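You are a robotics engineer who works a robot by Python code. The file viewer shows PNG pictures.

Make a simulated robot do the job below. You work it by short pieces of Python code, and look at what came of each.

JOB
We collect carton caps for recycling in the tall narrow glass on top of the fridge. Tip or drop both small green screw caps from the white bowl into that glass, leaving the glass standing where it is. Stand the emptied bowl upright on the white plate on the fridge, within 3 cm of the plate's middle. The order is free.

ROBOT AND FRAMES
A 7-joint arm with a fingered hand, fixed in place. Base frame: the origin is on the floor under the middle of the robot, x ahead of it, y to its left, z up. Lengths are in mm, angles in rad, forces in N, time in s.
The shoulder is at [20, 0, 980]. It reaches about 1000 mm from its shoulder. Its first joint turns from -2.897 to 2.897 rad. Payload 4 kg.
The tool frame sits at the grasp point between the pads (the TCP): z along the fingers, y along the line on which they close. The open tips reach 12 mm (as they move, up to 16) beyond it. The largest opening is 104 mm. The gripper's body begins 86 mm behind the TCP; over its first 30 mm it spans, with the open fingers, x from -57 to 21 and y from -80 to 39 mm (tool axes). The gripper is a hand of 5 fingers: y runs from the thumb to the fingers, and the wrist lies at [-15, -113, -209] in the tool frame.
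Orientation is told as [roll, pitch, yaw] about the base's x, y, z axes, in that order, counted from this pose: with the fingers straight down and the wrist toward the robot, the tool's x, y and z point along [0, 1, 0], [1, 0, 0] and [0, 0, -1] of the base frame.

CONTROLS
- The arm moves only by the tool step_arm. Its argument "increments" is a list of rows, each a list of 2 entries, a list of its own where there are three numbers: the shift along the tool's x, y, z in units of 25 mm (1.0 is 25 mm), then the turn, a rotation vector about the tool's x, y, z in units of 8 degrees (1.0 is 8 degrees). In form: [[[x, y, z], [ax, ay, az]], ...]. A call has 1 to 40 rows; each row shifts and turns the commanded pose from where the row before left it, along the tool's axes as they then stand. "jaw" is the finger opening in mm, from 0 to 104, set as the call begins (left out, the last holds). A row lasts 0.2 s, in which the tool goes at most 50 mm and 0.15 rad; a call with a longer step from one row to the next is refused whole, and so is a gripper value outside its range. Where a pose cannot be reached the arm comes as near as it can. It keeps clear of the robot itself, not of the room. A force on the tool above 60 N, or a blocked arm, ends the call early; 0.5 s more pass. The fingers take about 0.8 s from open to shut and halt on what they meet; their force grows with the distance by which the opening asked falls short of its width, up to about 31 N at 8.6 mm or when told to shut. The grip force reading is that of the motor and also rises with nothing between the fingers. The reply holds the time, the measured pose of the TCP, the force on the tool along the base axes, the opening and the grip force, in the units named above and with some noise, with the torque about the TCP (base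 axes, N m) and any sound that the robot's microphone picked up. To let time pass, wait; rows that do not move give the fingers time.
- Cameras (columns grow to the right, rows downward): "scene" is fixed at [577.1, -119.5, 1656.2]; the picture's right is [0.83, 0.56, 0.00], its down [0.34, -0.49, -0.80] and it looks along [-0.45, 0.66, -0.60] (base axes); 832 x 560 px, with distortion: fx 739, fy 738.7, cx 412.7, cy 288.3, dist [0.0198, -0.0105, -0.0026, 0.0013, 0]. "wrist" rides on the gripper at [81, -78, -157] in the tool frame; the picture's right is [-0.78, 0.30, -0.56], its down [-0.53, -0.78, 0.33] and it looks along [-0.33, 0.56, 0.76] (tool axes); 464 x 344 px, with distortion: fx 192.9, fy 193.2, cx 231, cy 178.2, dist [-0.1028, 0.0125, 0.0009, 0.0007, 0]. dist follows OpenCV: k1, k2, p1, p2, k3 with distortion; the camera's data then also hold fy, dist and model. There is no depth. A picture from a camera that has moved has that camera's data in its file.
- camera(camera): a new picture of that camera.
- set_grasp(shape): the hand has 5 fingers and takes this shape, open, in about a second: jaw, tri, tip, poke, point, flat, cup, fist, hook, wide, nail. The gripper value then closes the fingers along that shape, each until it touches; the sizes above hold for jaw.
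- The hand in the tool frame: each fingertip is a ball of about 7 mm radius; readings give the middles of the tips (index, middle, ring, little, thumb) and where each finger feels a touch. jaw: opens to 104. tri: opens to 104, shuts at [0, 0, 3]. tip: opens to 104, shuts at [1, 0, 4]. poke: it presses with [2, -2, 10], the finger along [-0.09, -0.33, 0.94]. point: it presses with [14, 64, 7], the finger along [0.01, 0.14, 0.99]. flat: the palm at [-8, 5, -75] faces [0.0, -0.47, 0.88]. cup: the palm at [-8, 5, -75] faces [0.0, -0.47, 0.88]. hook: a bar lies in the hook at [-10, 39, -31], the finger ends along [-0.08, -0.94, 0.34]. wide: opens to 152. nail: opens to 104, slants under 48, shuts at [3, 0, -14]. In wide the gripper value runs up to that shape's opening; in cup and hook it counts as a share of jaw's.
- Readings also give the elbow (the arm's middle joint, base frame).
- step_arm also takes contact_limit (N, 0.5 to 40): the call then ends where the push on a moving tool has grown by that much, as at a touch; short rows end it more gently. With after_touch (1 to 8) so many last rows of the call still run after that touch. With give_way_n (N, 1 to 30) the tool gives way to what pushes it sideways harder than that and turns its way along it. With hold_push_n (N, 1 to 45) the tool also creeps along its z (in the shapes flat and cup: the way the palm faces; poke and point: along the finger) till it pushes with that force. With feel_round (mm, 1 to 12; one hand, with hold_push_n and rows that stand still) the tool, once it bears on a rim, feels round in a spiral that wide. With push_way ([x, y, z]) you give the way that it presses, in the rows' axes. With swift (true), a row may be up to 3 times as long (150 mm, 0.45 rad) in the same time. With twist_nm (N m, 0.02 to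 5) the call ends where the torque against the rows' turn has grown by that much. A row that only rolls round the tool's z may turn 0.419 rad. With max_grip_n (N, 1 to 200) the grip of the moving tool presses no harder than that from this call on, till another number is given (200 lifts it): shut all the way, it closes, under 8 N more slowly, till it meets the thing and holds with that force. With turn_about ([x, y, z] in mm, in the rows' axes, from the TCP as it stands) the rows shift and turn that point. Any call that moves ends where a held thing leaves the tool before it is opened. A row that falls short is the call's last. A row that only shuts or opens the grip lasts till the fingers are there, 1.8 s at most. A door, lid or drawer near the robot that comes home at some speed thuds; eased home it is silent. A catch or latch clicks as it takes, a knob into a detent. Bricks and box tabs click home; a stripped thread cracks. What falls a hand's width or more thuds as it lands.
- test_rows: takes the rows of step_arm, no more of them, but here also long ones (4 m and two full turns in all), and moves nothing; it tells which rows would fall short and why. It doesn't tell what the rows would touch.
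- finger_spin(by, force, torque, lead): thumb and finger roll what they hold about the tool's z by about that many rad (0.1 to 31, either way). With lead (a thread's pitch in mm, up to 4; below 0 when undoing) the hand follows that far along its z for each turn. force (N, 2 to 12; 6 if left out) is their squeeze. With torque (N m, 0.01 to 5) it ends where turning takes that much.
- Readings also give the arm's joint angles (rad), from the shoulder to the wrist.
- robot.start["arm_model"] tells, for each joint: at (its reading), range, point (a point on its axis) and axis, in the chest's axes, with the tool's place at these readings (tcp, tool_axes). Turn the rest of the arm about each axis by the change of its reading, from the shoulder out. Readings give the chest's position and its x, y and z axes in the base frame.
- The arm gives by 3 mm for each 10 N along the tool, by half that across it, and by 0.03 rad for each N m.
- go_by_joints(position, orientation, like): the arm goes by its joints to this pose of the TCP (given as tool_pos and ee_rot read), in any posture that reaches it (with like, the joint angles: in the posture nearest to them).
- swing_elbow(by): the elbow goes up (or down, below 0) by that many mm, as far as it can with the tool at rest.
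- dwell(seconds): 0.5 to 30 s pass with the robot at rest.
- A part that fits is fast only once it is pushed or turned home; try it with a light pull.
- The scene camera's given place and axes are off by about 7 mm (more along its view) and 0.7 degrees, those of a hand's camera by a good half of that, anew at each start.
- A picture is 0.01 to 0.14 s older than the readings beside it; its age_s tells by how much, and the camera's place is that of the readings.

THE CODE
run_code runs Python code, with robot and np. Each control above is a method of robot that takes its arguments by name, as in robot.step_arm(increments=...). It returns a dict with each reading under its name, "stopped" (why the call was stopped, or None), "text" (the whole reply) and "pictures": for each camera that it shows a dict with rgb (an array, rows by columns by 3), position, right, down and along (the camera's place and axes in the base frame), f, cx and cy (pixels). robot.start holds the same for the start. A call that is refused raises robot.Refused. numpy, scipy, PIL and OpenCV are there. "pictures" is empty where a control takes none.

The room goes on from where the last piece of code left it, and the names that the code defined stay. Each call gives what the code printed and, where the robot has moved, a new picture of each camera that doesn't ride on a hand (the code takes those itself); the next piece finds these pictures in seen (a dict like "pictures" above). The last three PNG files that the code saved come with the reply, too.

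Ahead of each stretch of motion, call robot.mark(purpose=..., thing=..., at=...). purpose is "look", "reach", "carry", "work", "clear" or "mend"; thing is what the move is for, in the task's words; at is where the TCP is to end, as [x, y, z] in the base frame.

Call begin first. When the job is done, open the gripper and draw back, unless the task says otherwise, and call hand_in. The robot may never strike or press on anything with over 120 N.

Request:
begin()

```text
The code runs in /workdir/runs/start0.
t: 0.0
tool_pos: [-116.3, 333.4, 1171.1]
ee_rot: [0.001, 0.001, 0.0]
force: [-0.6, -0.5, -0.4]
wrist_torque: [0.02, -0.03, 0.03]
width: 103.6
gripper_force: 0.0
shape: jaw
fingertips: [[6.5, 57.8, 3.1], [-10.8, 59.1, 4.1], [-28.6, 59.0, 0.5], [-42.9, 57.0, -19.3], [-0.1, -59.1, 2.5]]
joint angles: [-2.208, 0.068, 0.028, 1.445, -0.55, 2.002, 2.098]
elbow: [4.8, 21.1, 1360.3]
chest position: [0.3, 0.9, 980.4]
chest axes: [[1.0, 0.0, 0.0], [0.0, 1.0, 0.0], [0.0, 0.0, 1.0]]
at 0 s; pictures: scene
```

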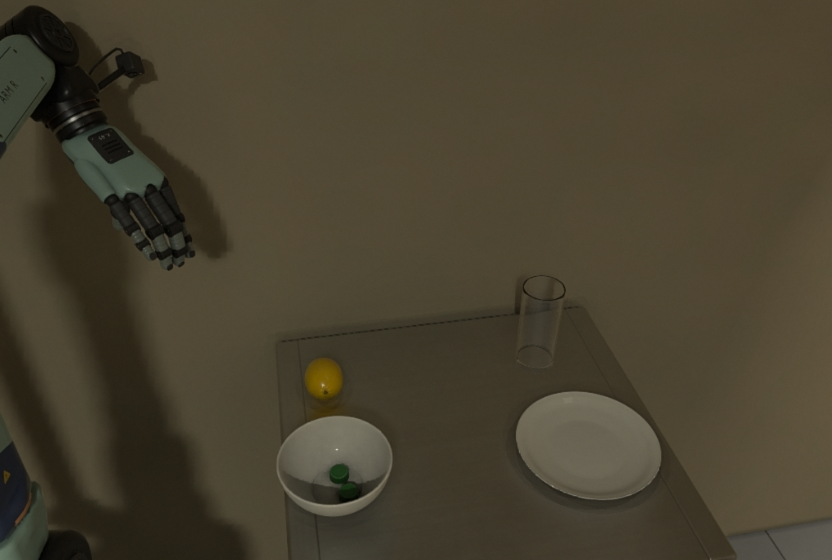

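```python
import numpy as np, cv2
from PIL import Image
s=robot.start
for k,v in s.items():
    if k!='pictures': print(k, v)
for c,p in s['pictures'].items():
    print(c,{k:v for k,v in p.items() if k!='rgb'})
r=robot.camera(camera='wrist')
print(r['text'])
for c,p in r['pictures'].items():
    print(c,{k:v for k,v in p.items() if k!='rgb'})
W0=r['pictures']['wrist']
Image.fromarray(W0['rgb']).resize((928,688),Image.LANCZOS).save('w0.png')
S0=s['pictures']['scene']
Image.fromarray(S0['rgb']).crop((250,250,750,560)).resize((1500,930),Image.LANCZOS).save('s0.png')
```

```text
stopped None
text t: 0.0
tool_pos: [-116.3, 333.4, 1171.1]
ee_rot: [0.001, 0.001, 0.0]
force: [-0.6, -0.5, -0.4]
wrist_torque: [0.02, -0.03, 0.03]
width: 103.6
gripper_force: 0.0
shape: jaw
fingertips: [[6.5, 57.8, 3.1], [-10.8, 59.1, 4.1], [-28.6, 59.0, 0.5], [-42.9, 57.0, -19.3], [-0.1, -59.1, 2.5]]
joint angles: [-2.208, 0.068, 0.028, 1.445, -0.55, 2.002, 2.098]
elbow: [4.8, 21.1, 1360.3]
chest position: [0.3, 0.9, 980.4]
chest axes: [[1.0, 0.0, 0.0], [0.0, 1.0, 0.0], [0.0, 0.0, 1.0]]
t 0.0
tool_pos [-116.3, 333.4, 1171.1]
ee_rot [0.001, 0.001, 0.0]
force [-0.6, -0.5, -0.4]
wrist_torque [0.02, -0.03, 0.03]
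width 103.6
gripper_force 0.0
shape jaw
fingertips [[6.5, 57.8, 3.1], [-10.8, 59.1, 4.1], [-28.6, 59.0, 0.5], [-42.9, 57.0, -19.3], [-0.1, -59.1, 2.5]]
joint angles [-2.208, 0.068, 0.028, 1.445, -0.55, 2.002, 2.098]
elbow [4.8, 21.1, 1360.3]
chest position [0.3, 0.9, 980.4]
chest axes [[1.0, 0.0, 0.0], [0.0, 1.0, 0.0], [0.0, 0.0, 1.0]]
arm_model {'at': [-2.20854, 0.06754, 0.0288, 1.44513, -0.5496, 2.00172, 2.09876], 'range': [[-2.86234, 2.86234], [-1.46608, 2.05949], [-2.56563, 2.56563], [0.03491, 2.6529], [-2.86234, 2.86234], [-2.00713, 2.00713], [-3.00197, 3.00197]], 'point': [[20.0, 0.0, -190.0], [20.0, 0.0, 0.0], [15.4, 6.2, 113.7], [4.7, 20.6, 379.1], [-70.3, 116.0, 386.2], [-229.7, 318.8, 401.2], [-187.6, 318.8, 345.3]], 'axis': [[0.0, 0.0, -1.0], [-0.8035, -0.5953, 0.0], [-0.0402, 0.0543, 0.9977], [-0.7861, -0.6181, 0.0019], [-0.617, 0.7848, 0.0582], [-0.6899, -0.5038, -0.5198], [0.6018, 0.0001, -0.7987]], 'slides': [False, False, False, False, False, False, False], 'tcp': [-116.3, 333.9, 192.0], 'tool_axes': [[-0.0001, 1.0, 0.0], [1.0, 0.0001, -0.0001], [-0.0001, 0.0, -1.0]]}
scene {'position': array([ 577.1, -119.5, 1656.2]), 'right': array([0.8276, 0.5613, 0.    ]), 'down': array([ 0.3354, -0.4946, -0.8018]), 'along': array([-0.45  ,  0.6636, -0.5976]), 'f': 739.0, 'cx': 412.7, 'cy': 288.3, 'fy': 738.7, 'dist': array([ 0.0198, -0.0105, -0.0026,  0.0013,  0.    ]), 'model': 'radial', 'age_s': 0.075}
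wrist {'position': array([-194.2,  415.8, 1328.5]), 'right': array([ 0.2967, -0.7754,  0.5575]), 'down': array([-0.7758, -0.5361, -0.3329]), 'along': array([ 0.557 , -0.3337, -0.7606]), 'f': 192.9, 'cx': 231.0, 'cy': 178.2, 'fy': 193.2, 'dist': array([-0.1028,  0.0125,  0.0009,  0.0007,  0.    ]), 'model': 'radial', 'age_s': 0.029}
taken
wrist {'position': array([-194.2,  415.8, 1328.5]), 'right': array([ 0.2967, -0.7754,  0.5575]), 'down': array([-0.7758, -0.5361, -0.3329]), 'along': array([ 0.557 , -0.3337, -0.7606]), 'f': 192.9, 'cx': 231.0, 'cy': 178.2, 'fy': 193.2, 'dist': array([-0.1028,  0.0125,  0.0009,  0.0007,  0.    ]), 'model': 'radial', 'age_s': 0.029}
at 0 s; pictures: w0.png, s0.png
```

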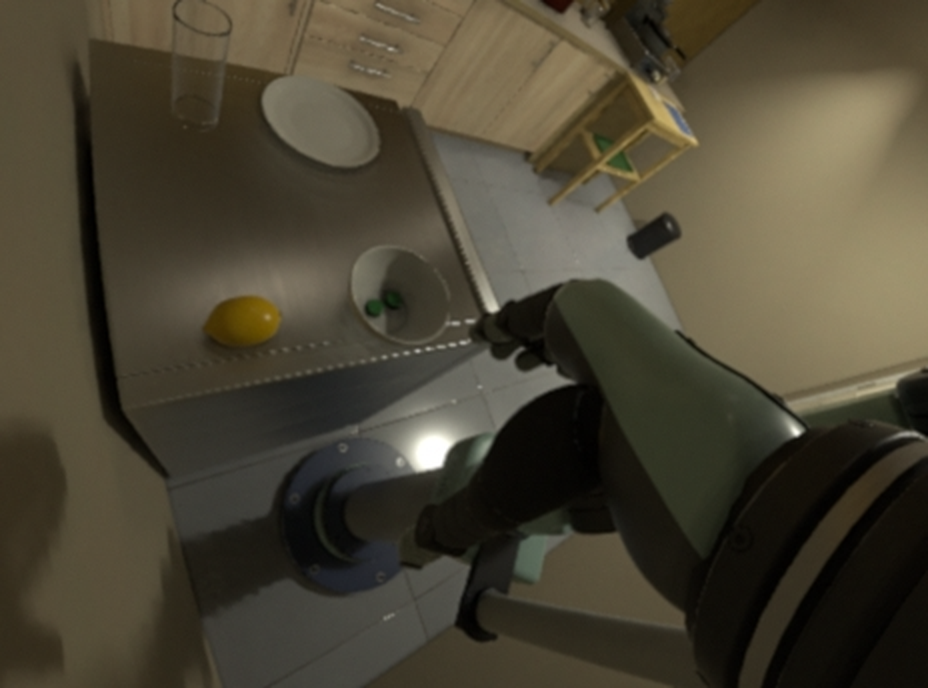

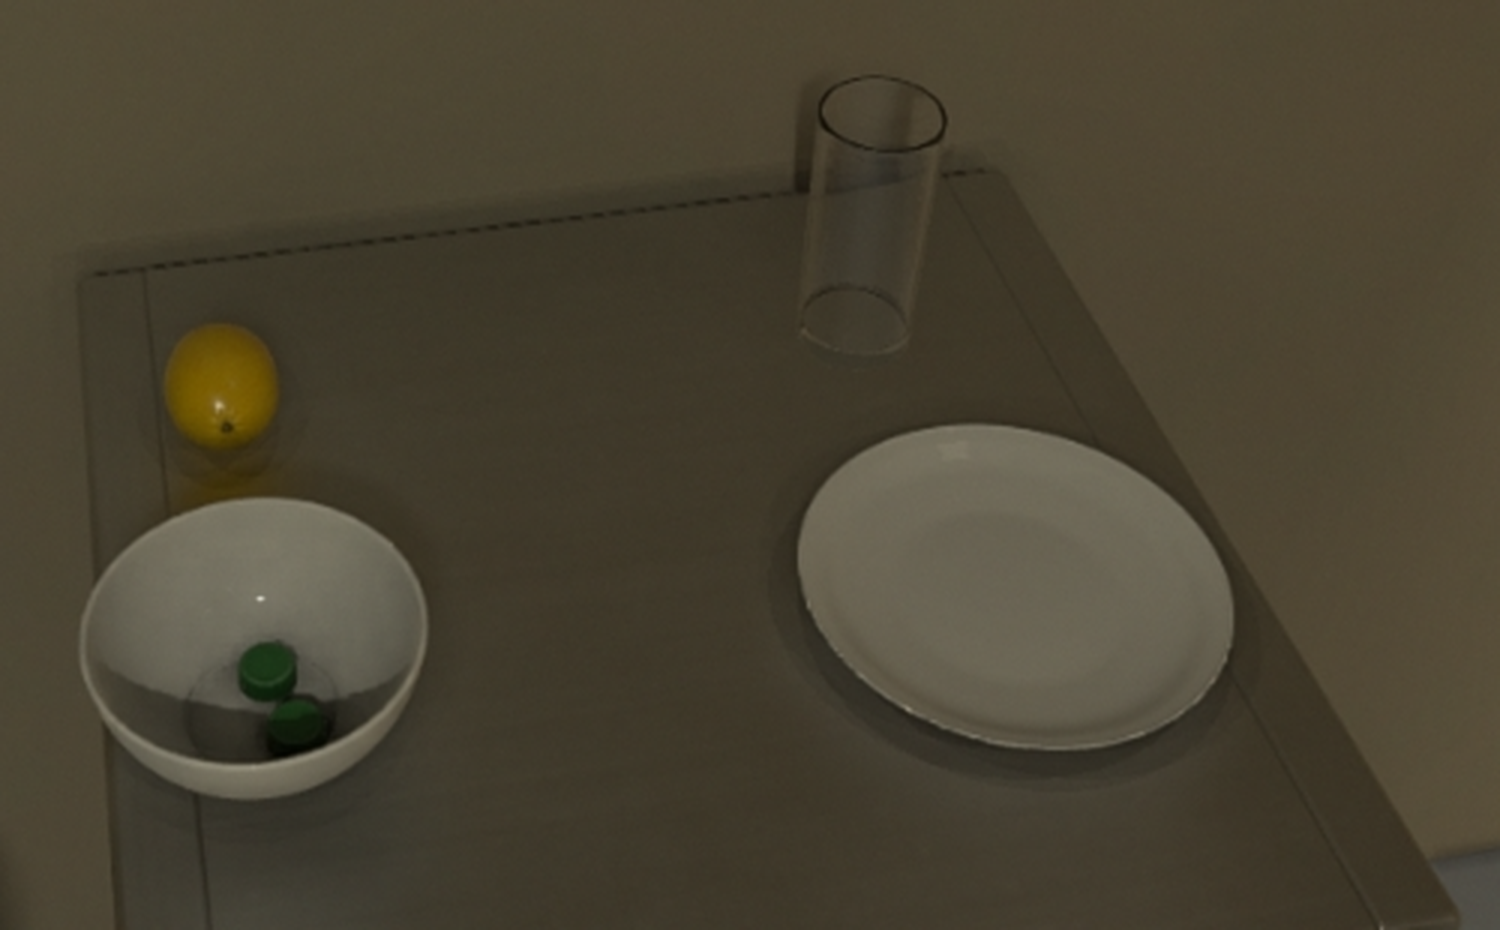

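```python
def grab(cam,n=6):
    ps=[robot.camera(camera=cam)['pictures'][cam] for _ in range(n)]
    p=dict(ps[-1]); p['rgb']=np.mean([q['rgb'].astype(float) for q in ps],0)
    for k in ['position','right','down','along']: p[k]=np.mean([q[k] for q in ps],0)
    return p
def KK(p): return np.array([[p['f'],0,p['cx']],[0,p['fy'],p['cy']],[0,0,1.]])
def RR(p): return np.array([p['right'],p['down'],p['along']])
def ray(p,uv):
    uv=np.array(uv,float).reshape(-1,1,2)
    n=cv2.undistortPointsIter(uv,KK(p),np.array(p['dist']),None,None,(3,100,1e-9)).reshape(-1,2)
    d=np.c_[n,np.ones(len(n))]@RR(p)
    d/=np.linalg.norm(d,axis=1)[:,None]
    return d if len(d)>1 else d[0]
def proj(p,X):
    X=np.array(X,float).reshape(-1,3)
    c=(X-p['position'])@RR(p).T
    uv,_=cv2.projectPoints(c,np.zeros(3),np.zeros(3),KK(p),np.array(p['dist']))
    return uv.reshape(-1,2)
def onz(p,uv,z):
    d=np.atleast_2d(ray(p,uv)); t=(z-p['position'][2])/d[:,2]
    o=p['position']+d*t[:,None]
    return o if len(o)>1 else o[0]
def tri(obs):
    A=np.zeros((3,3));b=np.zeros(3)
    for p,uv in obs:
        d=ray(p,uv);M=np.eye(3)-np.outer(d,d);A+=M;b+=M@p['position']
    X=np.linalg.solve(A,b)
    return X,[np.linalg.norm(np.cross(X-p['position'],ray(p,uv))) for p,uv in obs]
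def crop(p,box,sc,name,gain=1.0,pts=None,grid=10):
    x0,y0,x1,y1=box
    a=np.clip(p['rgb'][y0:y1,x0:x1].astype(float)*gain,0,255).astype(np.uint8)
    a=cv2.resize(a,None,fx=sc,fy=sc,interpolation=cv2.INTER_CUBIC)
    if grid:
        for x in range((x0//grid+1)*grid,x1,grid):
            X=int((x-x0+.5)*sc); cv2.line(a,(X,0),(X,8),(255,255,0),1)
            if x%(2*grid)==0: cv2.putText(a,str(x),(X-12,20),0,0.4,(255,255,0),1)
        for y in range((y0//grid+1)*grid,y1,grid):
            Y=int((y-y0+.5)*sc); cv2.line(a,(0,Y),(8,Y),(255,255,0),1)
            if y%(2*grid)==0: cv2.putText(a,str(y),(10,Y+4),0,0.4,(255,255,0),1)
    if pts is not None:
        for u,v in pts:
            if np.isfinite(u) and abs(u)<5000 and abs(v)<5000: cv2.circle(a,(int((u-x0+.5)*sc),int((v-y0+.5)*sc)),1,(255,0,0),-1)
    Image.fromarray(a).save(name)
S0=grab('scene',8);W0=grab('wrist',8)
crop(S0,(265,340,405,530),6,'a.png',1.7)
crop(S0,(495,260,675,510),5,'b.png',1.9)
crop(W0,(35,0,255,210),5,'c.png',1.4)
print(tri([(S0,(339.3,471)),(W0,(186.5,153.5))]))
print(tri([(S0,(348.3,489)),(W0,(196,149))]))
print(tri([(S0,(535,356)),(W0,(98,56))]))
print(tri([(S0,(544,288)),(W0,(100.5,8))]))
print(tri([(S0,(325.3,392)),(W0,(141,157.5))]))
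```

```text
(array([128.96474047, 367.53226647, 860.82669046]), [np.float64(2.137586732271021), np.float64(2.1375867322710467)])
(array([159.32277463, 350.04769384, 863.63722505]), [np.float64(3.032954441910943), np.float64(3.0329544419110412)])
(array([239.74844963, 731.14030268, 854.71673096]), [np.float64(1.0167011413302958), np.float64(1.0167011413300897)])
(array([239.31705152, 734.19677762, 992.88607167]), [np.float64(3.74111089781582), np.float64(3.7411108978155023)])
(array([ 30.86614794, 458.03526416, 881.01784714]), [np.float64(1.5441650726152085), np.float64(1.5441650726154386)])
at 0 s; pictures: a.png, b.png, c.png
```

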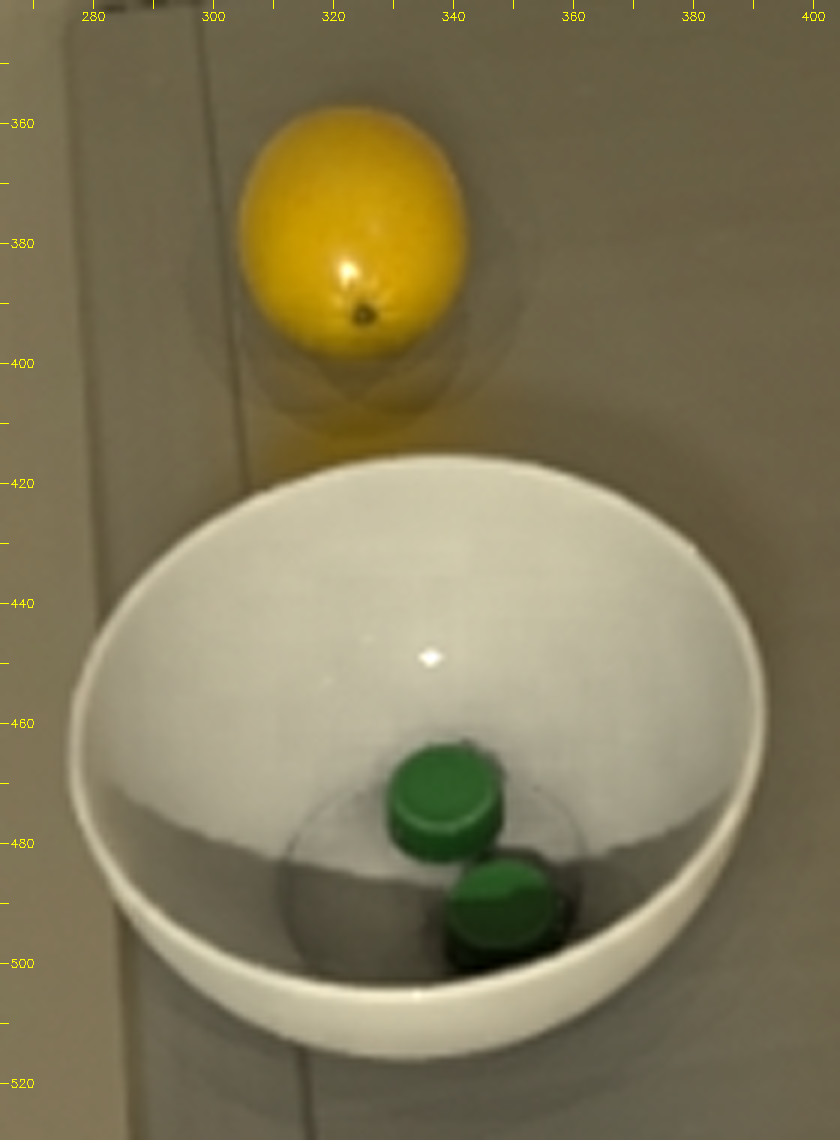

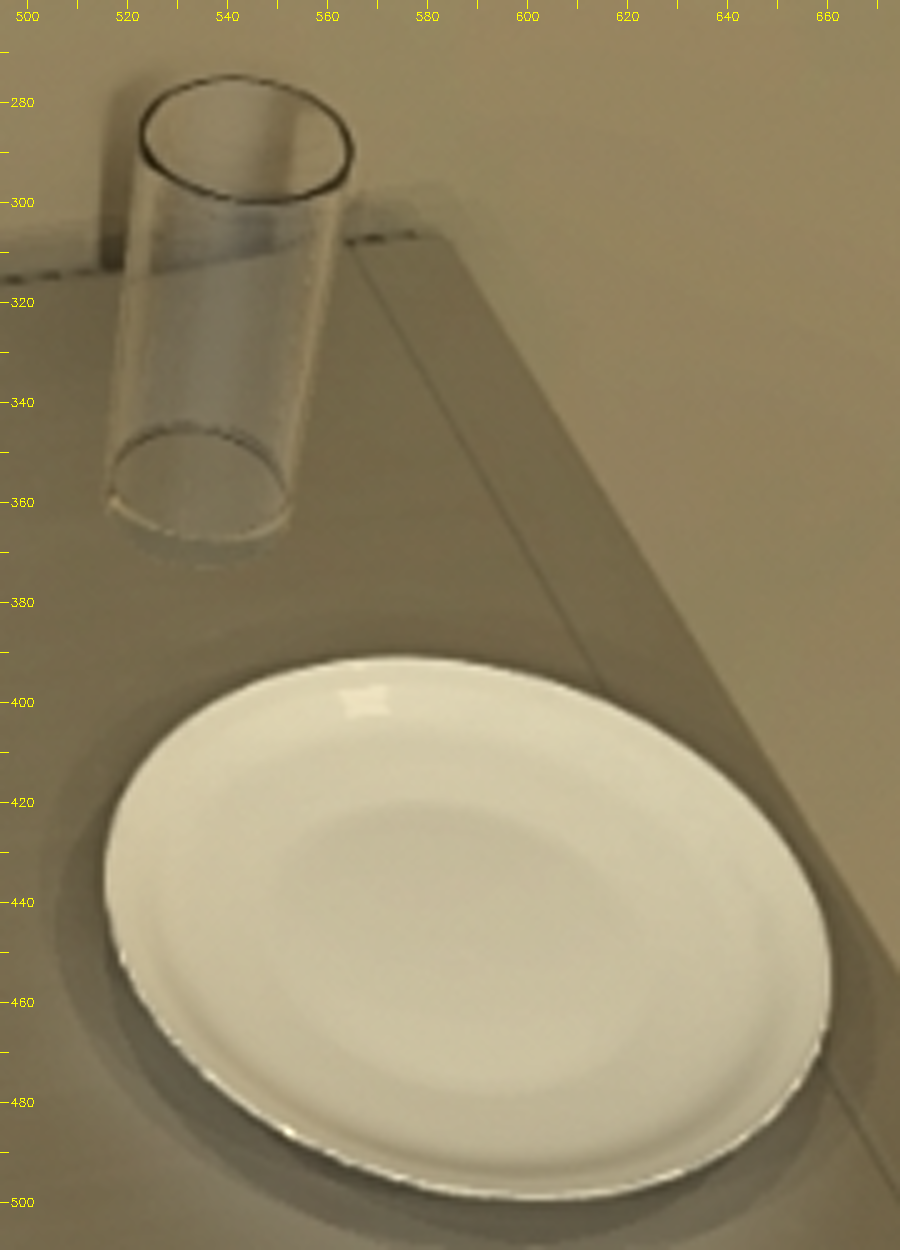

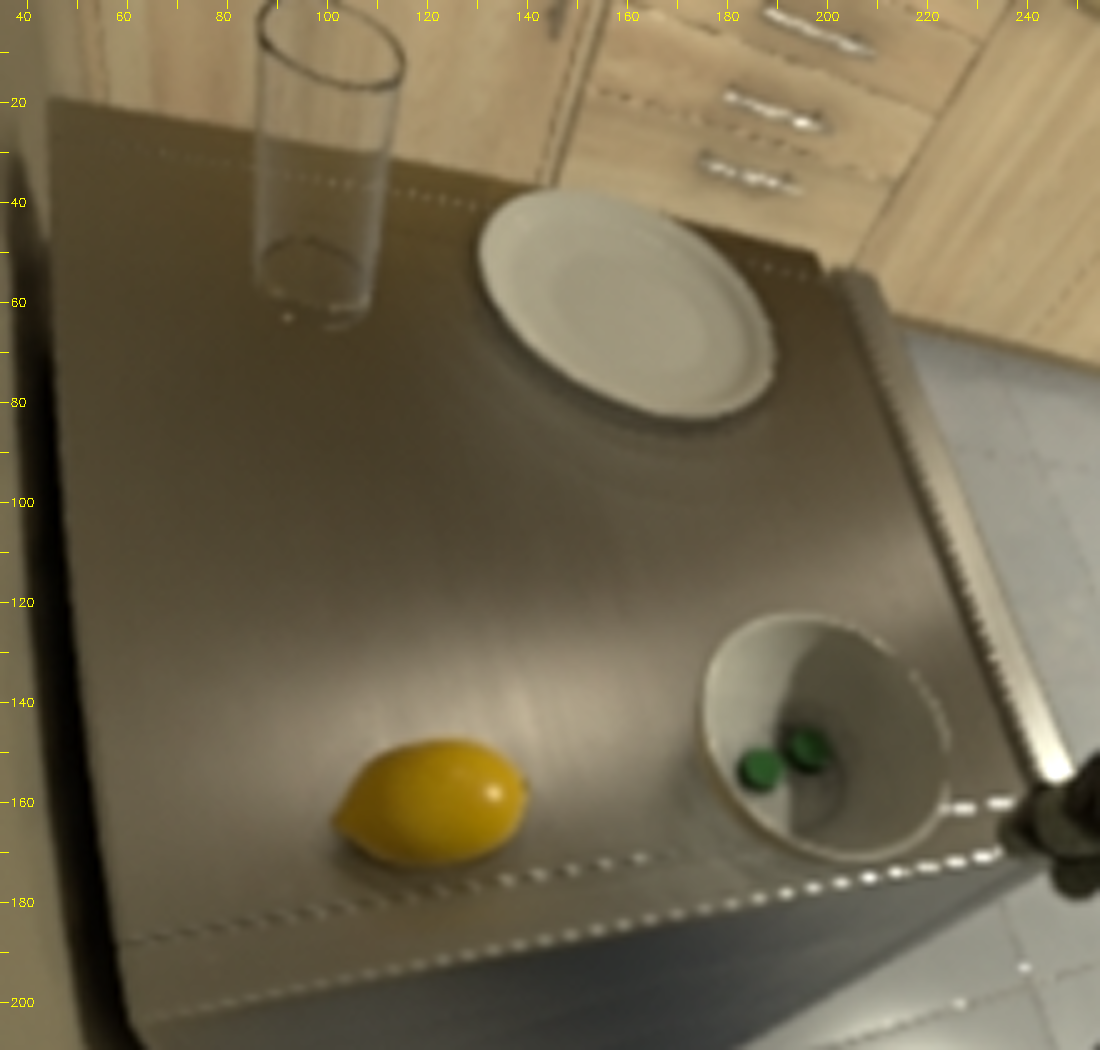

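```python
from scipy.optimize import least_squares
def cp(pts,x0,y0,sc): return np.array(pts,float)/sc+[x0-.5,y0-.5]
def fitcirc(obs,x0):
    def f(x):
        r=[]
        for p,uv in obs:
            P=np.atleast_2d(onz(p,uv,x[2])); r+=list(np.hypot(P[:,0]-x[0],P[:,1]-x[1])-x[3])
        return r
    o=least_squares(f,x0); return o.x.round(1),np.std(o.fun).round(2)
def circ(c,n=80):
    t=np.linspace(0,2*np.pi,n); return np.c_[c[0]+c[3]*np.cos(t),c[1]+c[3]*np.sin(t),np.full(n,c[2])]
bS=cp([(440,458),(250,500),(120,610),(74,750),(120,885),(250,970),(400,994),(560,962),(690,868),(762,715),(700,558),(580,480)],265,340,6)
bW=cp([(800,616),(730,645),(704,715),(730,790),(790,842),(855,858),(920,835),(948,760),(920,682),(865,632)],35,0,5)
gS=cp([(235,77),(170,96),(142,135),(165,175),(260,202),(330,187),(352,152),(320,102)],495,260,5)
gW=cp([(262,30),(290,65),(330,82),(375,87),(403,62),(385,28),(350,3),(264,3)],35,0,5)
pS=cp([(400,657),(240,693),(130,785),(105,880),(150,1010),(290,1135),(540,1200),(720,1160),(810,1070),(832,975),(770,815),(600,693)],495,260,5)
pW=cp([(560,189),(500,210),(479,258),(510,325),(600,395),(690,420),(755,400),(776,355),(745,285),(660,215)],35,0,5)
print('bowl',fitcirc([(S0,bS),(W0,bW)],[140,340,920,70]))
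print('glass',fitcirc([(S0,gS),(W0,gW)],[240,730,990,30]))
print('plate',fitcirc([(S0,pS),(W0,pW)],[400,600,870,100]))
gbS=cp([(190,428),(130,450),(110,490),(140,522),(210,541),(275,528),(290,500),(255,447)],495,260,5)
gbW=cp([(305,238),(262,262),(285,305),(335,312),(370,298),(350,258)],35,0,5)
print('glass bottom',fitcirc([(S0,gbS),(W0,gbW)],[240,730,860,30]))
print('corner', tri([(S0,(275.5,341)),(W0,(61,205))]), tri([(S0,(584,307)),(W0,(44.5,19))]))
print('corner3', tri([(S0,(737,556)),(W0,(197.5,50))]))
for z in (845,850,855):
  print(z,onz(S0,[(275.5,341),(584,307),(737,556),(287,530)],z))
  print(onz(W0,[(61,205),(44.5,19),(197.5,50),(235,170)],z))
fS=cp([(282,885),(310,815),(355,790),(530,785),(575,830),(582,880),(300,950)],265,340,6)
for z in (850,855,860): 
    P=onz(S0,fS,z); o=least_squares(lambda x:np.hypot(P[:,0]-x[0],P[:,1]-x[1])-x[2],[140,340,30]); print(z,o.x)
for z in (860,865,870):
    print(z,onz(S0,cp([(444,785),(502,905),(392,790),(497,780)],265,340,6),z))
```

```text
bowl (array([140.8, 348. , 914.3,  73.8]), np.float64(2.11))
glass (array([241.9, 731.3, 995.9,  31.9]), np.float64(4.05))
plate (array([386. , 602.4, 865.8,  99.9]), np.float64(2.52))
glass bottom (array([241.5, 730.7, 855.9,  28.6]), np.float64(3.26))
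corner (array([-140.90720644,  533.28369399,  844.32796911]), [np.float64(2.995853731468457), np.float64(2.995853731468288)]) (array([247.06929279, 914.41582833, 841.80238278]), [np.float64(3.0064859268229243), np.float64(3.006485926823082)])
corner3 (array([607.89719848, 554.30927812, 842.58849994]), [np.float64(3.8607345857845305), np.float64(3.860734585784587)])
845 [[-141.01466061  529.58673549  845.        ]
 [ 248.95304072  905.56264452  845.        ]
 [ 606.78312213  547.47824493  845.        ]
 [ 123.42308096  263.50655023  845.        ]]
[[-139.49576309  535.84208982  845.        ]
 [ 246.57737733  915.39692508  845.        ]
 [ 608.8143235   557.18146043  845.        ]
 [ 197.97442333  200.64978956  845.        ]]
850 [[-136.58841147  525.58595433  850.        ]
 [ 250.97564278  899.24445761  850.        ]
 [ 606.60016403  543.36718573  850.        ]
 [ 126.21941305  261.14580965  850.        ]]
[[-140.06147392  534.60070317  850.        ]
 [ 242.01918315  910.23046257  850.        ]
 [ 600.51014229  555.71939776  850.        ]
 [ 193.91884501  202.87471417  850.        ]]
855 [[-132.16216233  521.58517317  855.        ]
 [ 252.99824485  892.9262707   855.        ]
 [ 606.41720593  539.25612653  855.        ]
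 [ 129.01574515  258.78506908  855.        ]]
[[-140.62718475  533.35931651  855.        ]
 [ 237.46098897  905.06400006  855.        ]
 [ 592.20596107  554.25733509  855.        ]
 [ 189.86326669  205.09963879  855.        ]]
850 [135.46817759 349.70510209  33.64059581]
855 [138.20714932 346.79512266  33.43195897]
860 [140.94612109 343.8851432   33.22332214]
860 [[126.16917623 366.19078276 860.        ]
 [157.54970356 347.38419949 860.        ]
 [117.35422192 358.49355545 860.        ]
 [135.19136585 374.03339426 860.        ]]
865 [[129.00094478 363.1407276  865.        ]
 [160.18440775 344.45224646 865.        ]
 [120.24134688 355.49183757 865.        ]
 [137.96647659 370.93408885 865.        ]]
870 [[131.83271333 360.09067245 870.        ]
 [162.81911195 341.52029344 870.        ]
 [123.12847184 352.49011968 870.        ]
 [140.74158733 367.83478343 870.        ]]
at 0 s; pictures: none, as the robot has not moved
```

```python
from scipy.spatial.transform import Rotation as Rot
R0=np.array([[0,1,0],[1,0,0],[0,0,-1.]]).T
def Rof(rpy): return Rot.from_euler('xyz',rpy).as_matrix()@R0
def rpyof(R): return Rot.from_matrix(R@R0.T).as_euler('xyz')
def pose(r): return np.array(r['tool_pos'],float),Rof(r['ee_rot'])
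def tipsw(r):
    p,R=pose(r); return p+np.array(r['fingertips'])@R.T
st0=robot.start
T=tipsw(st0); print(T, proj(S0,T), proj(W0,T))
crop(S0,(90,160,220,290),8,'a.png',2.2,pts=proj(S0,T))
crop(W0,(180,130,320,300),6,'b.png',2.2,pts=proj(W0,T))
crop(S0,(0,0,280,290),3,'c.png',2.0)
```

```text
[[ -58.5031224   339.90309675 1167.94870311]
 [ -57.20414035  322.6041054  1166.93010412]
 [ -57.3005581   304.8005143  1170.51240053]
 [ -59.28077141  290.48072145 1190.30008074]
 [-175.40247055  333.30250005 1168.65900249]] [[187.98516437 247.12090603]
 [177.69226183 254.89324122]
 [165.16571668 259.42254888]
 [150.50520579 250.33313171]
 [119.38238892 219.98964056]] [[239.30368746 168.55703204]
 [250.11151608 176.07912676]
 [262.82257265 183.07009441]
 [282.88666556 185.57179933]
 [208.03686645 275.80635139]]
at 0 s; pictures: a.png, b.png, c.png
```

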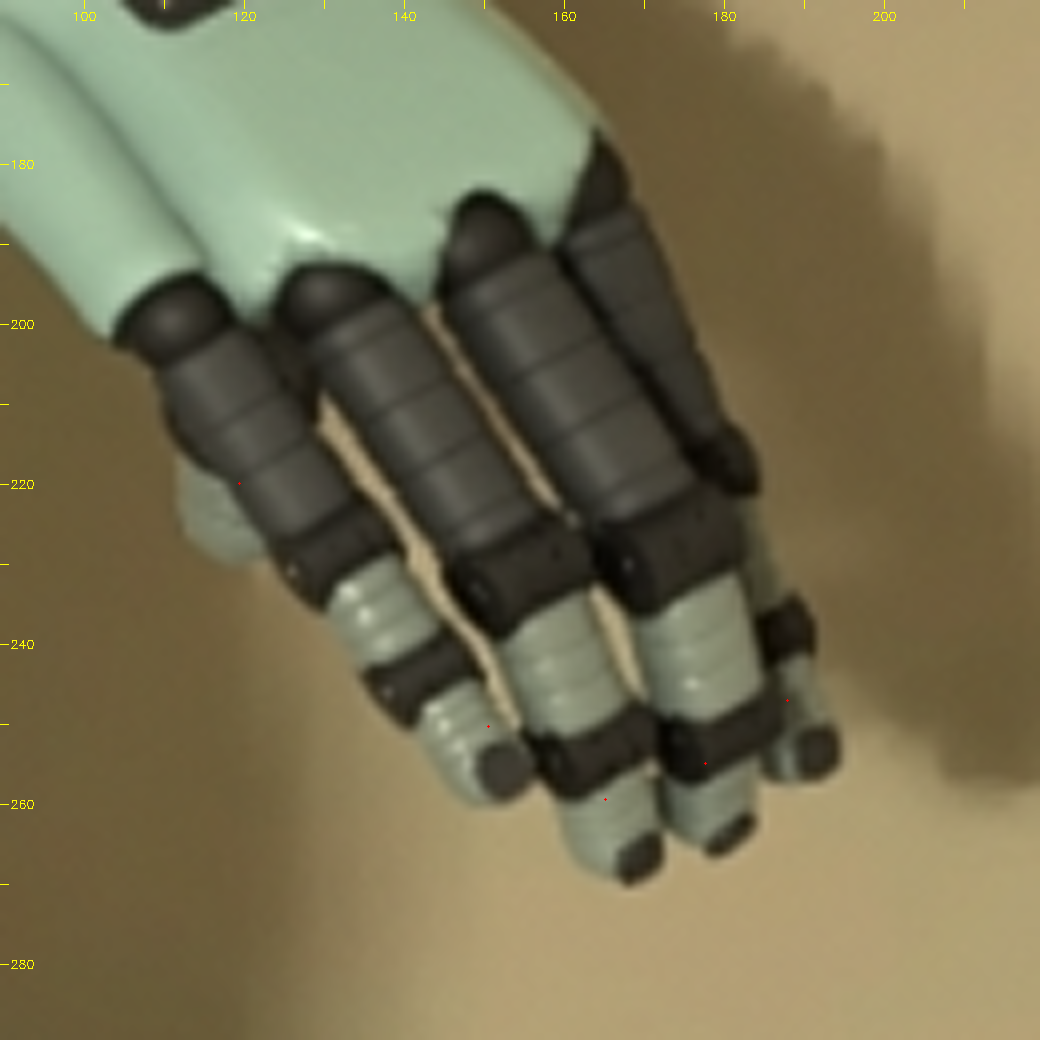

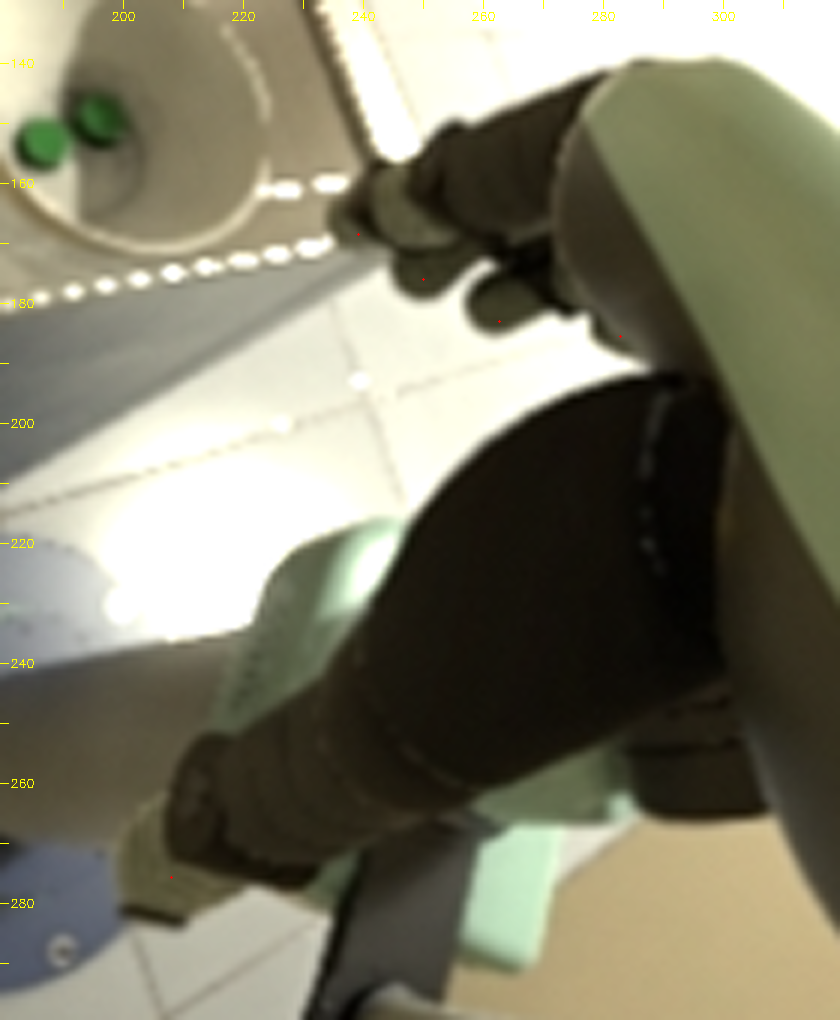

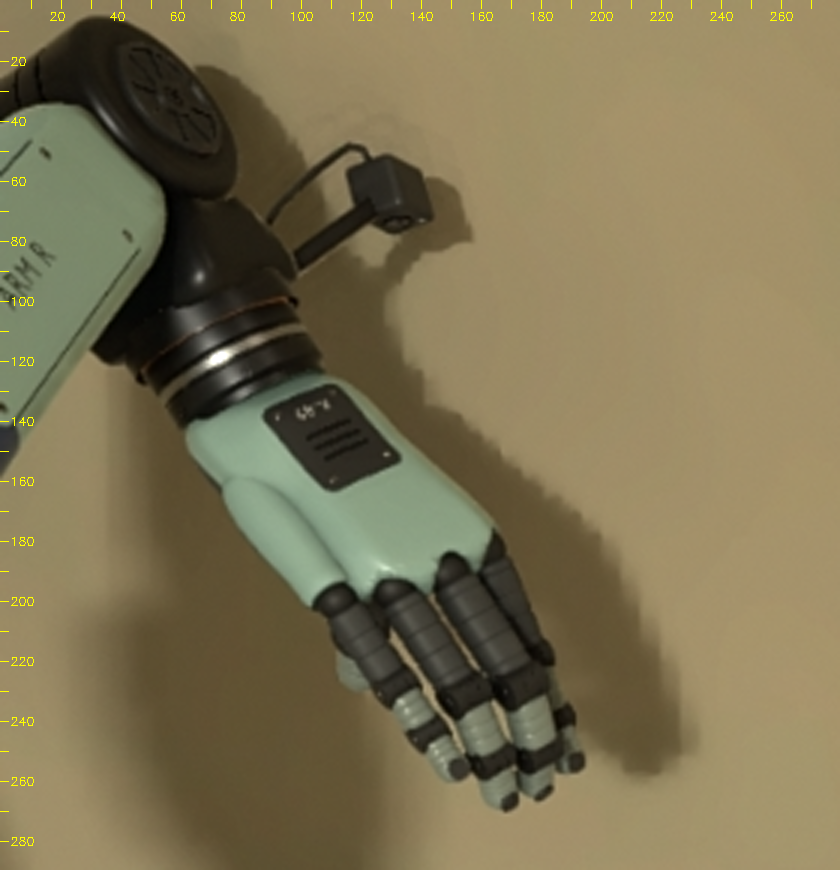

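```python
robot.mark(purpose='reach',thing='first green screw cap',at=[129,365,858])
r=robot.set_grasp(shape='tip'); print(r['text'])
S1=grab('scene',4);W1=grab('wrist',4)
T=tipsw(r)
crop(S1,(70,130,220,290),6,'a.png',2.2,pts=proj(S1,T))
crop(W1,(150,100,360,320),4,'b.png',2.0,pts=proj(W1,T))
```

```text
t: 0.9
tool_pos: [-116.3, 333.3, 1171.1]
ee_rot: [0.001, 0.001, 0.0]
force: [1.0, -0.9, 0.5]
wrist_torque: [-0.02, -0.03, 0.0]
width: 103.4
gripper_force: 0.0
shape: tip
fingertips: [[0.9, 57.5, 2.8], [-9.0, -3.0, -42.9], [-24.8, -7.3, -49.4], [-36.0, -8.1, -55.0], [-0.1, -59.1, 2.5]]
joint angles: [-2.208, 0.068, 0.028, 1.445, -0.55, 2.002, 2.1]
elbow: [4.8, 21.1, 1360.3]
chest position: [0.3, 0.9, 980.4]
chest axes: [[1.0, 0.0, 0.0], [0.0, 1.0, 0.0], [0.0, 0.0, 1.0]]
at 1 s; pictures: scene, a.png, b.png
```

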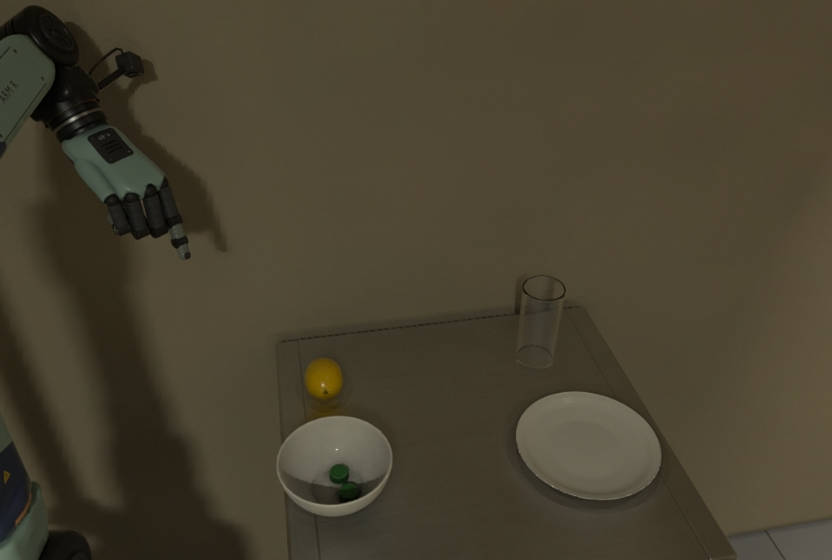

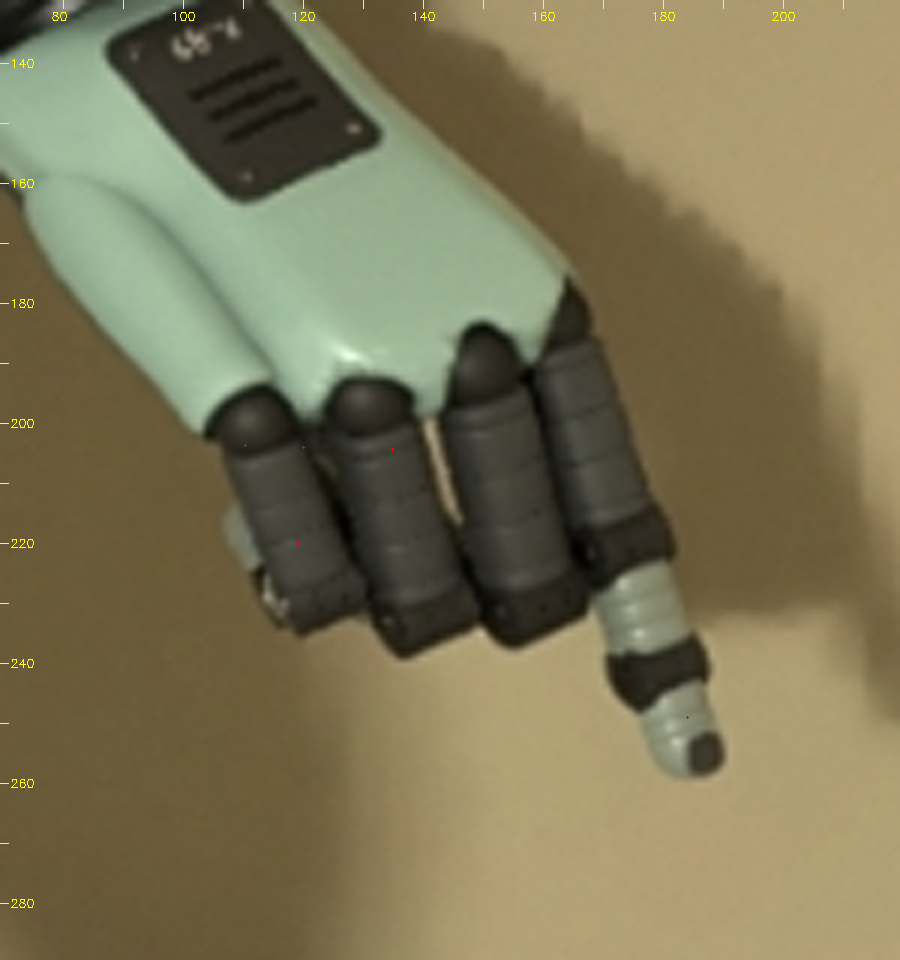

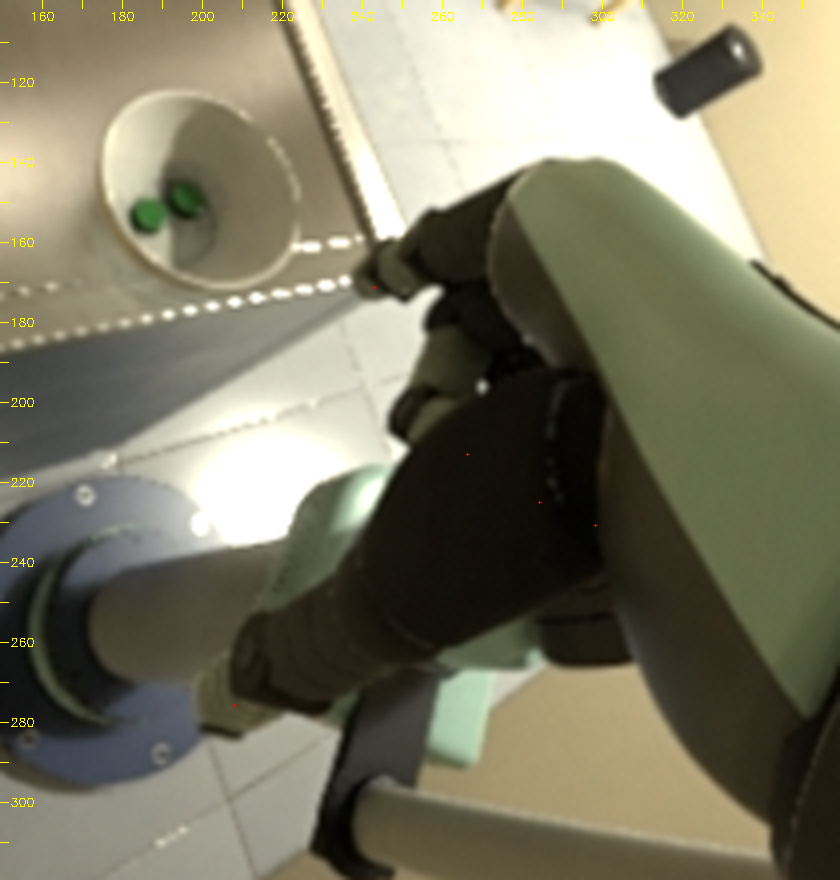

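```python
from scipy.spatial.transform import Slerp, RotationSpline
from scipy.interpolate import CubicSpline, PchipInterpolator
def ori(yaw,roll=0,pitch=0):
    # yaw about base z; roll>0 about tool y leans the hand's body toward tool +x; pitch about tool x
    return Rof([0,0,np.radians(yaw)])@Rot.from_euler('y',-roll,degrees=True).as_matrix()@Rot.from_euler('x',pitch,degrees=True).as_matrix()
CMD=[np.array([-116.3,333.4,1171.1]),Rof([0.001,0.001,0])]
def torows(poses,start=None):
    p,R=start or CMD; rows=[]
    for q,Q in poses:
        rows.append([list(map(float,R.T@(q-p)/25)),list(map(float,Rot.from_matrix(R.T@Q).as_rotvec()/np.radians(8)))]); p,R=q,Q
    return rows
def plan(wps,v=32,w=0.11,start=None,ease=True,nmin=2):
    p0,Ra=start or CMD
    P=np.array([p0]+[np.array(a,float) for a,_ in wps]); Rs=Rot.from_matrix([Ra]+[b for _,b in wps])
    seg=[max(np.linalg.norm(P[i+1]-P[i])/v,(Rs[i].inv()*Rs[i+1]).magnitude()/w,1e-3) for i in range(len(P)-1)]
    s=np.r_[0,np.cumsum(seg)]
    fp=PchipInterpolator(s,P); rv=np.array([(r_*Rs[0].inv()).as_rotvec() for r_ in Rs]); fr=PchipInterpolator(s,rv)
    ss=np.linspace(0,s[-1],400); PP=fp(ss); RS=Rot.from_rotvec(fr(ss))*Rs[0]
    c=np.r_[0,np.cumsum(np.maximum(np.linalg.norm(np.diff(PP,axis=0),axis=1)/v,(RS[:-1].inv()*RS[1:]).magnitude()/w)+1e-9)]
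    n=max(nmin,int(np.ceil(c[-1]+(2 if ease else 0))))
    wt=np.ones(n)
    if ease and n>=4: wt[0]=wt[-1]=0.3; wt[1]=wt[-2]=0.7
    u=np.interp(np.cumsum(wt)/wt.sum()*c[-1],c,ss)
    return [(fp(x),(Rot.from_rotvec(fr(x))*Rs[0]).as_matrix()) for x in u]
LAST=r
def run(poses,show=True,**kw):
    global CMD,LAST
    r=robot.step_arm(increments=torows(poses),**kw); LAST=r
    if r['stopped']: CMD=list(pose(r))
    else: CMD=[np.array(poses[-1][0]),np.array(poses[-1][1])]
    if show: print(r['text']); print('cmd',CMD[0].round(1),rpyof(CMD[1]).round(3),'stopped',r['stopped'])
    return r
print(ori(87,25)@np.array([0,0,-1]))
seq=[([129,365,960],ori(33)),([129,365,865],ori(33)),([135,380,980],ori(36)),([242,731,1040],ori(75)),([160,346,970],ori(85,25)),([160,346,865],ori(85,25)),([160,346,970],ori(85,25)),([242,731,1040],ori(80,25))]
print(robot.test_rows(increments=torows([(np.array(a,float),b) for a,b in seq]))['text'])
AM=robot.start['arm_model']
def fk(q):
    Rm=np.eye(3);t=np.zeros(3);pts=[]
    for i in range(7):
        a=np.array(AM['axis'][i]);a=a/np.linalg.norm(a);c=np.array(AM['point'][i]);pts.append(Rm@c+t+[0,0,980])
        Ri=Rot.from_rotvec(a*(q[i]-AM['at'][i])).as_matrix()
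        t=t+Rm@(c-Ri@c);Rm=Rm@Ri
    return Rm@np.array(AM['tcp'])+t+[0,0,980],Rm@np.array(AM['tool_axes']).T,np.array(pts)
lo,hi=np.array(AM['range']).T
def ik(p,R,q0):
    def f(q):
        a,b,_=fk(q); return np.r_[a-p,200*Rot.from_matrix(b@R.T).as_rotvec(),1.0*(q-q0)]
    o=least_squares(f,np.clip(q0,lo+1e-3,hi-1e-3),bounds=(lo,hi)); return o.x,np.linalg.norm(o.fun[:6])
q=np.array(AM['at']);stt=CMD
for a,b in seq:
    for p_,R_ in plan([(a,b)],start=stt,v=50,w=.15): q,e=ik(p_,R_,q)
    stt=[np.array(a,float),b]; print(a,q.round(2),round(e,1),fk(q)[2][3].round())
```

```text
[-0.42203908  0.02211813  0.90630779]
every row is in reach
fingertips at the last pose, as now bent (base frame): [[252.0, 788.0, 1038.0], [232.0, 730.0, 1084.0], [242.0, 723.0, 1097.0], [250.0, 721.0, 1106.0], [233.0, 673.0, 1039.0]]
[129, 365, 960] [-1.93 -0.11 -0.4   2.19 -0.81  0.81  1.44] 0.0 [  35.  -39. 1358.]
[129, 365, 865] [-1.91  0.11 -0.43  2.31 -1.02  0.54  1.76] 0.0 [   6.   40. 1358.]
[135, 380, 980] [-1.93 -0.11 -0.43  2.13 -0.76  0.8   1.31] 0.0 [  34.  -39. 1358.]
[242, 731, 1040] [-1.27  0.8  -0.05  0.77  0.09  0.94 -0.1 ] 0.0 [ 101.  259. 1246.]
[160, 346, 970] [-1.39 -0.23 -0.04  2.31 -0.68  0.43  0.25] 0.0 [   4.  -85. 1350.]
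[160, 346, 865] [-1.27  0.03  0.07  2.45 -1.8   0.26  1.42] 0.0 [  23.   11. 1360.]
[160, 346, 970] [-1.51 -0.23 -0.15  2.31 -0.74  0.44  0.3 ] 0.0 [  15.  -87. 1350.]
[242, 731, 1040] [-1.38  0.77 -0.03  0.84 -0.4   0.87 -0.02] 0.0 [  70.  261. 1252.]
at 1 s; pictures: scene
```

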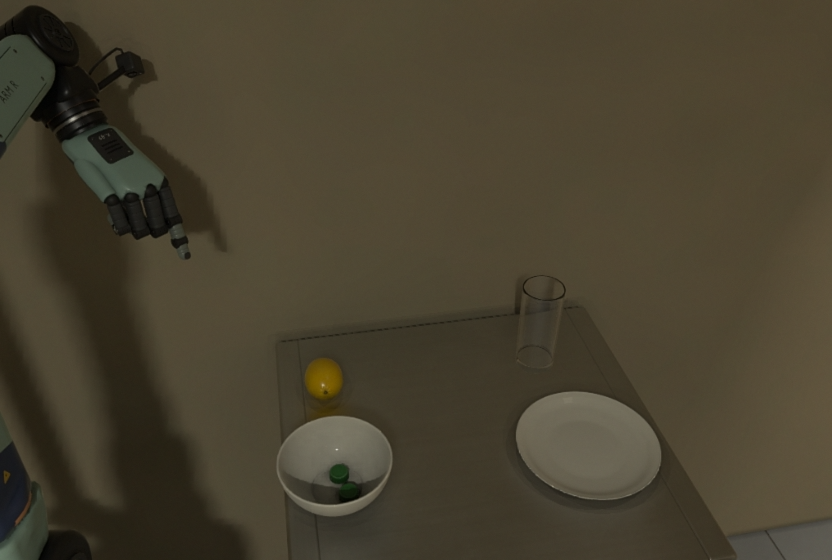

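```python
robot.mark(purpose='reach',thing='first green screw cap',at=[129,365,940])
ps=plan([([95,362,1020],ori(29)),([129,365,940],ori(33))],v=34)
print(len(ps))
r2=run(ps,jaw=40)
S2=grab('scene',6);W2=grab('wrist',8)
r2=robot.camera(camera='wrist'); print(r2.keys())
T=tipsw(LAST)
crop(S2,(230,330,410,530),5,'a.png',2.0,pts=proj(S2,T))
crop(W2,(110,100,320,320),5,'b.png',1.5,pts=proj(W2,T))
crop(W2,(0,0,464,344),2,'c.png',1.2,grid=20)
```

```text
13
t: 4.0
tool_pos: [129.1, 364.9, 942.5]
ee_rot: [-0.002, 0.002, 0.576]
force: [-0.6, 0.1, 0.7]
wrist_torque: [0.02, -0.01, -0.01]
width: 40.0
gripper_force: 0.2
shape: tip
fingertips: [[-0.2, 26.3, 3.8], [-8.4, -3.1, -46.9], [-25.2, -6.8, -55.7], [-36.7, -8.0, -60.0], [0.9, -27.3, 2.7]]
joint angles: [-1.869, -0.073, -0.361, 2.218, -0.827, 0.754, 1.48]
elbow: [23.8, -27.9, 1360.4]
joints allow a turn about the tool's z of: [2.967, -1.745]
chest position: [0.3, 0.9, 980.4]
chest axes: [[1.0, 0.0, 0.0], [0.0, 1.0, 0.0], [0.0, 0.0, 1.0]]
cmd [129. 365. 940.] [0.    0.    0.576] stopped None
dict_keys(['stopped', 'text', 'taken', 'pictures'])
at 4 s; pictures: scene, a.png, b.png, c.png
```

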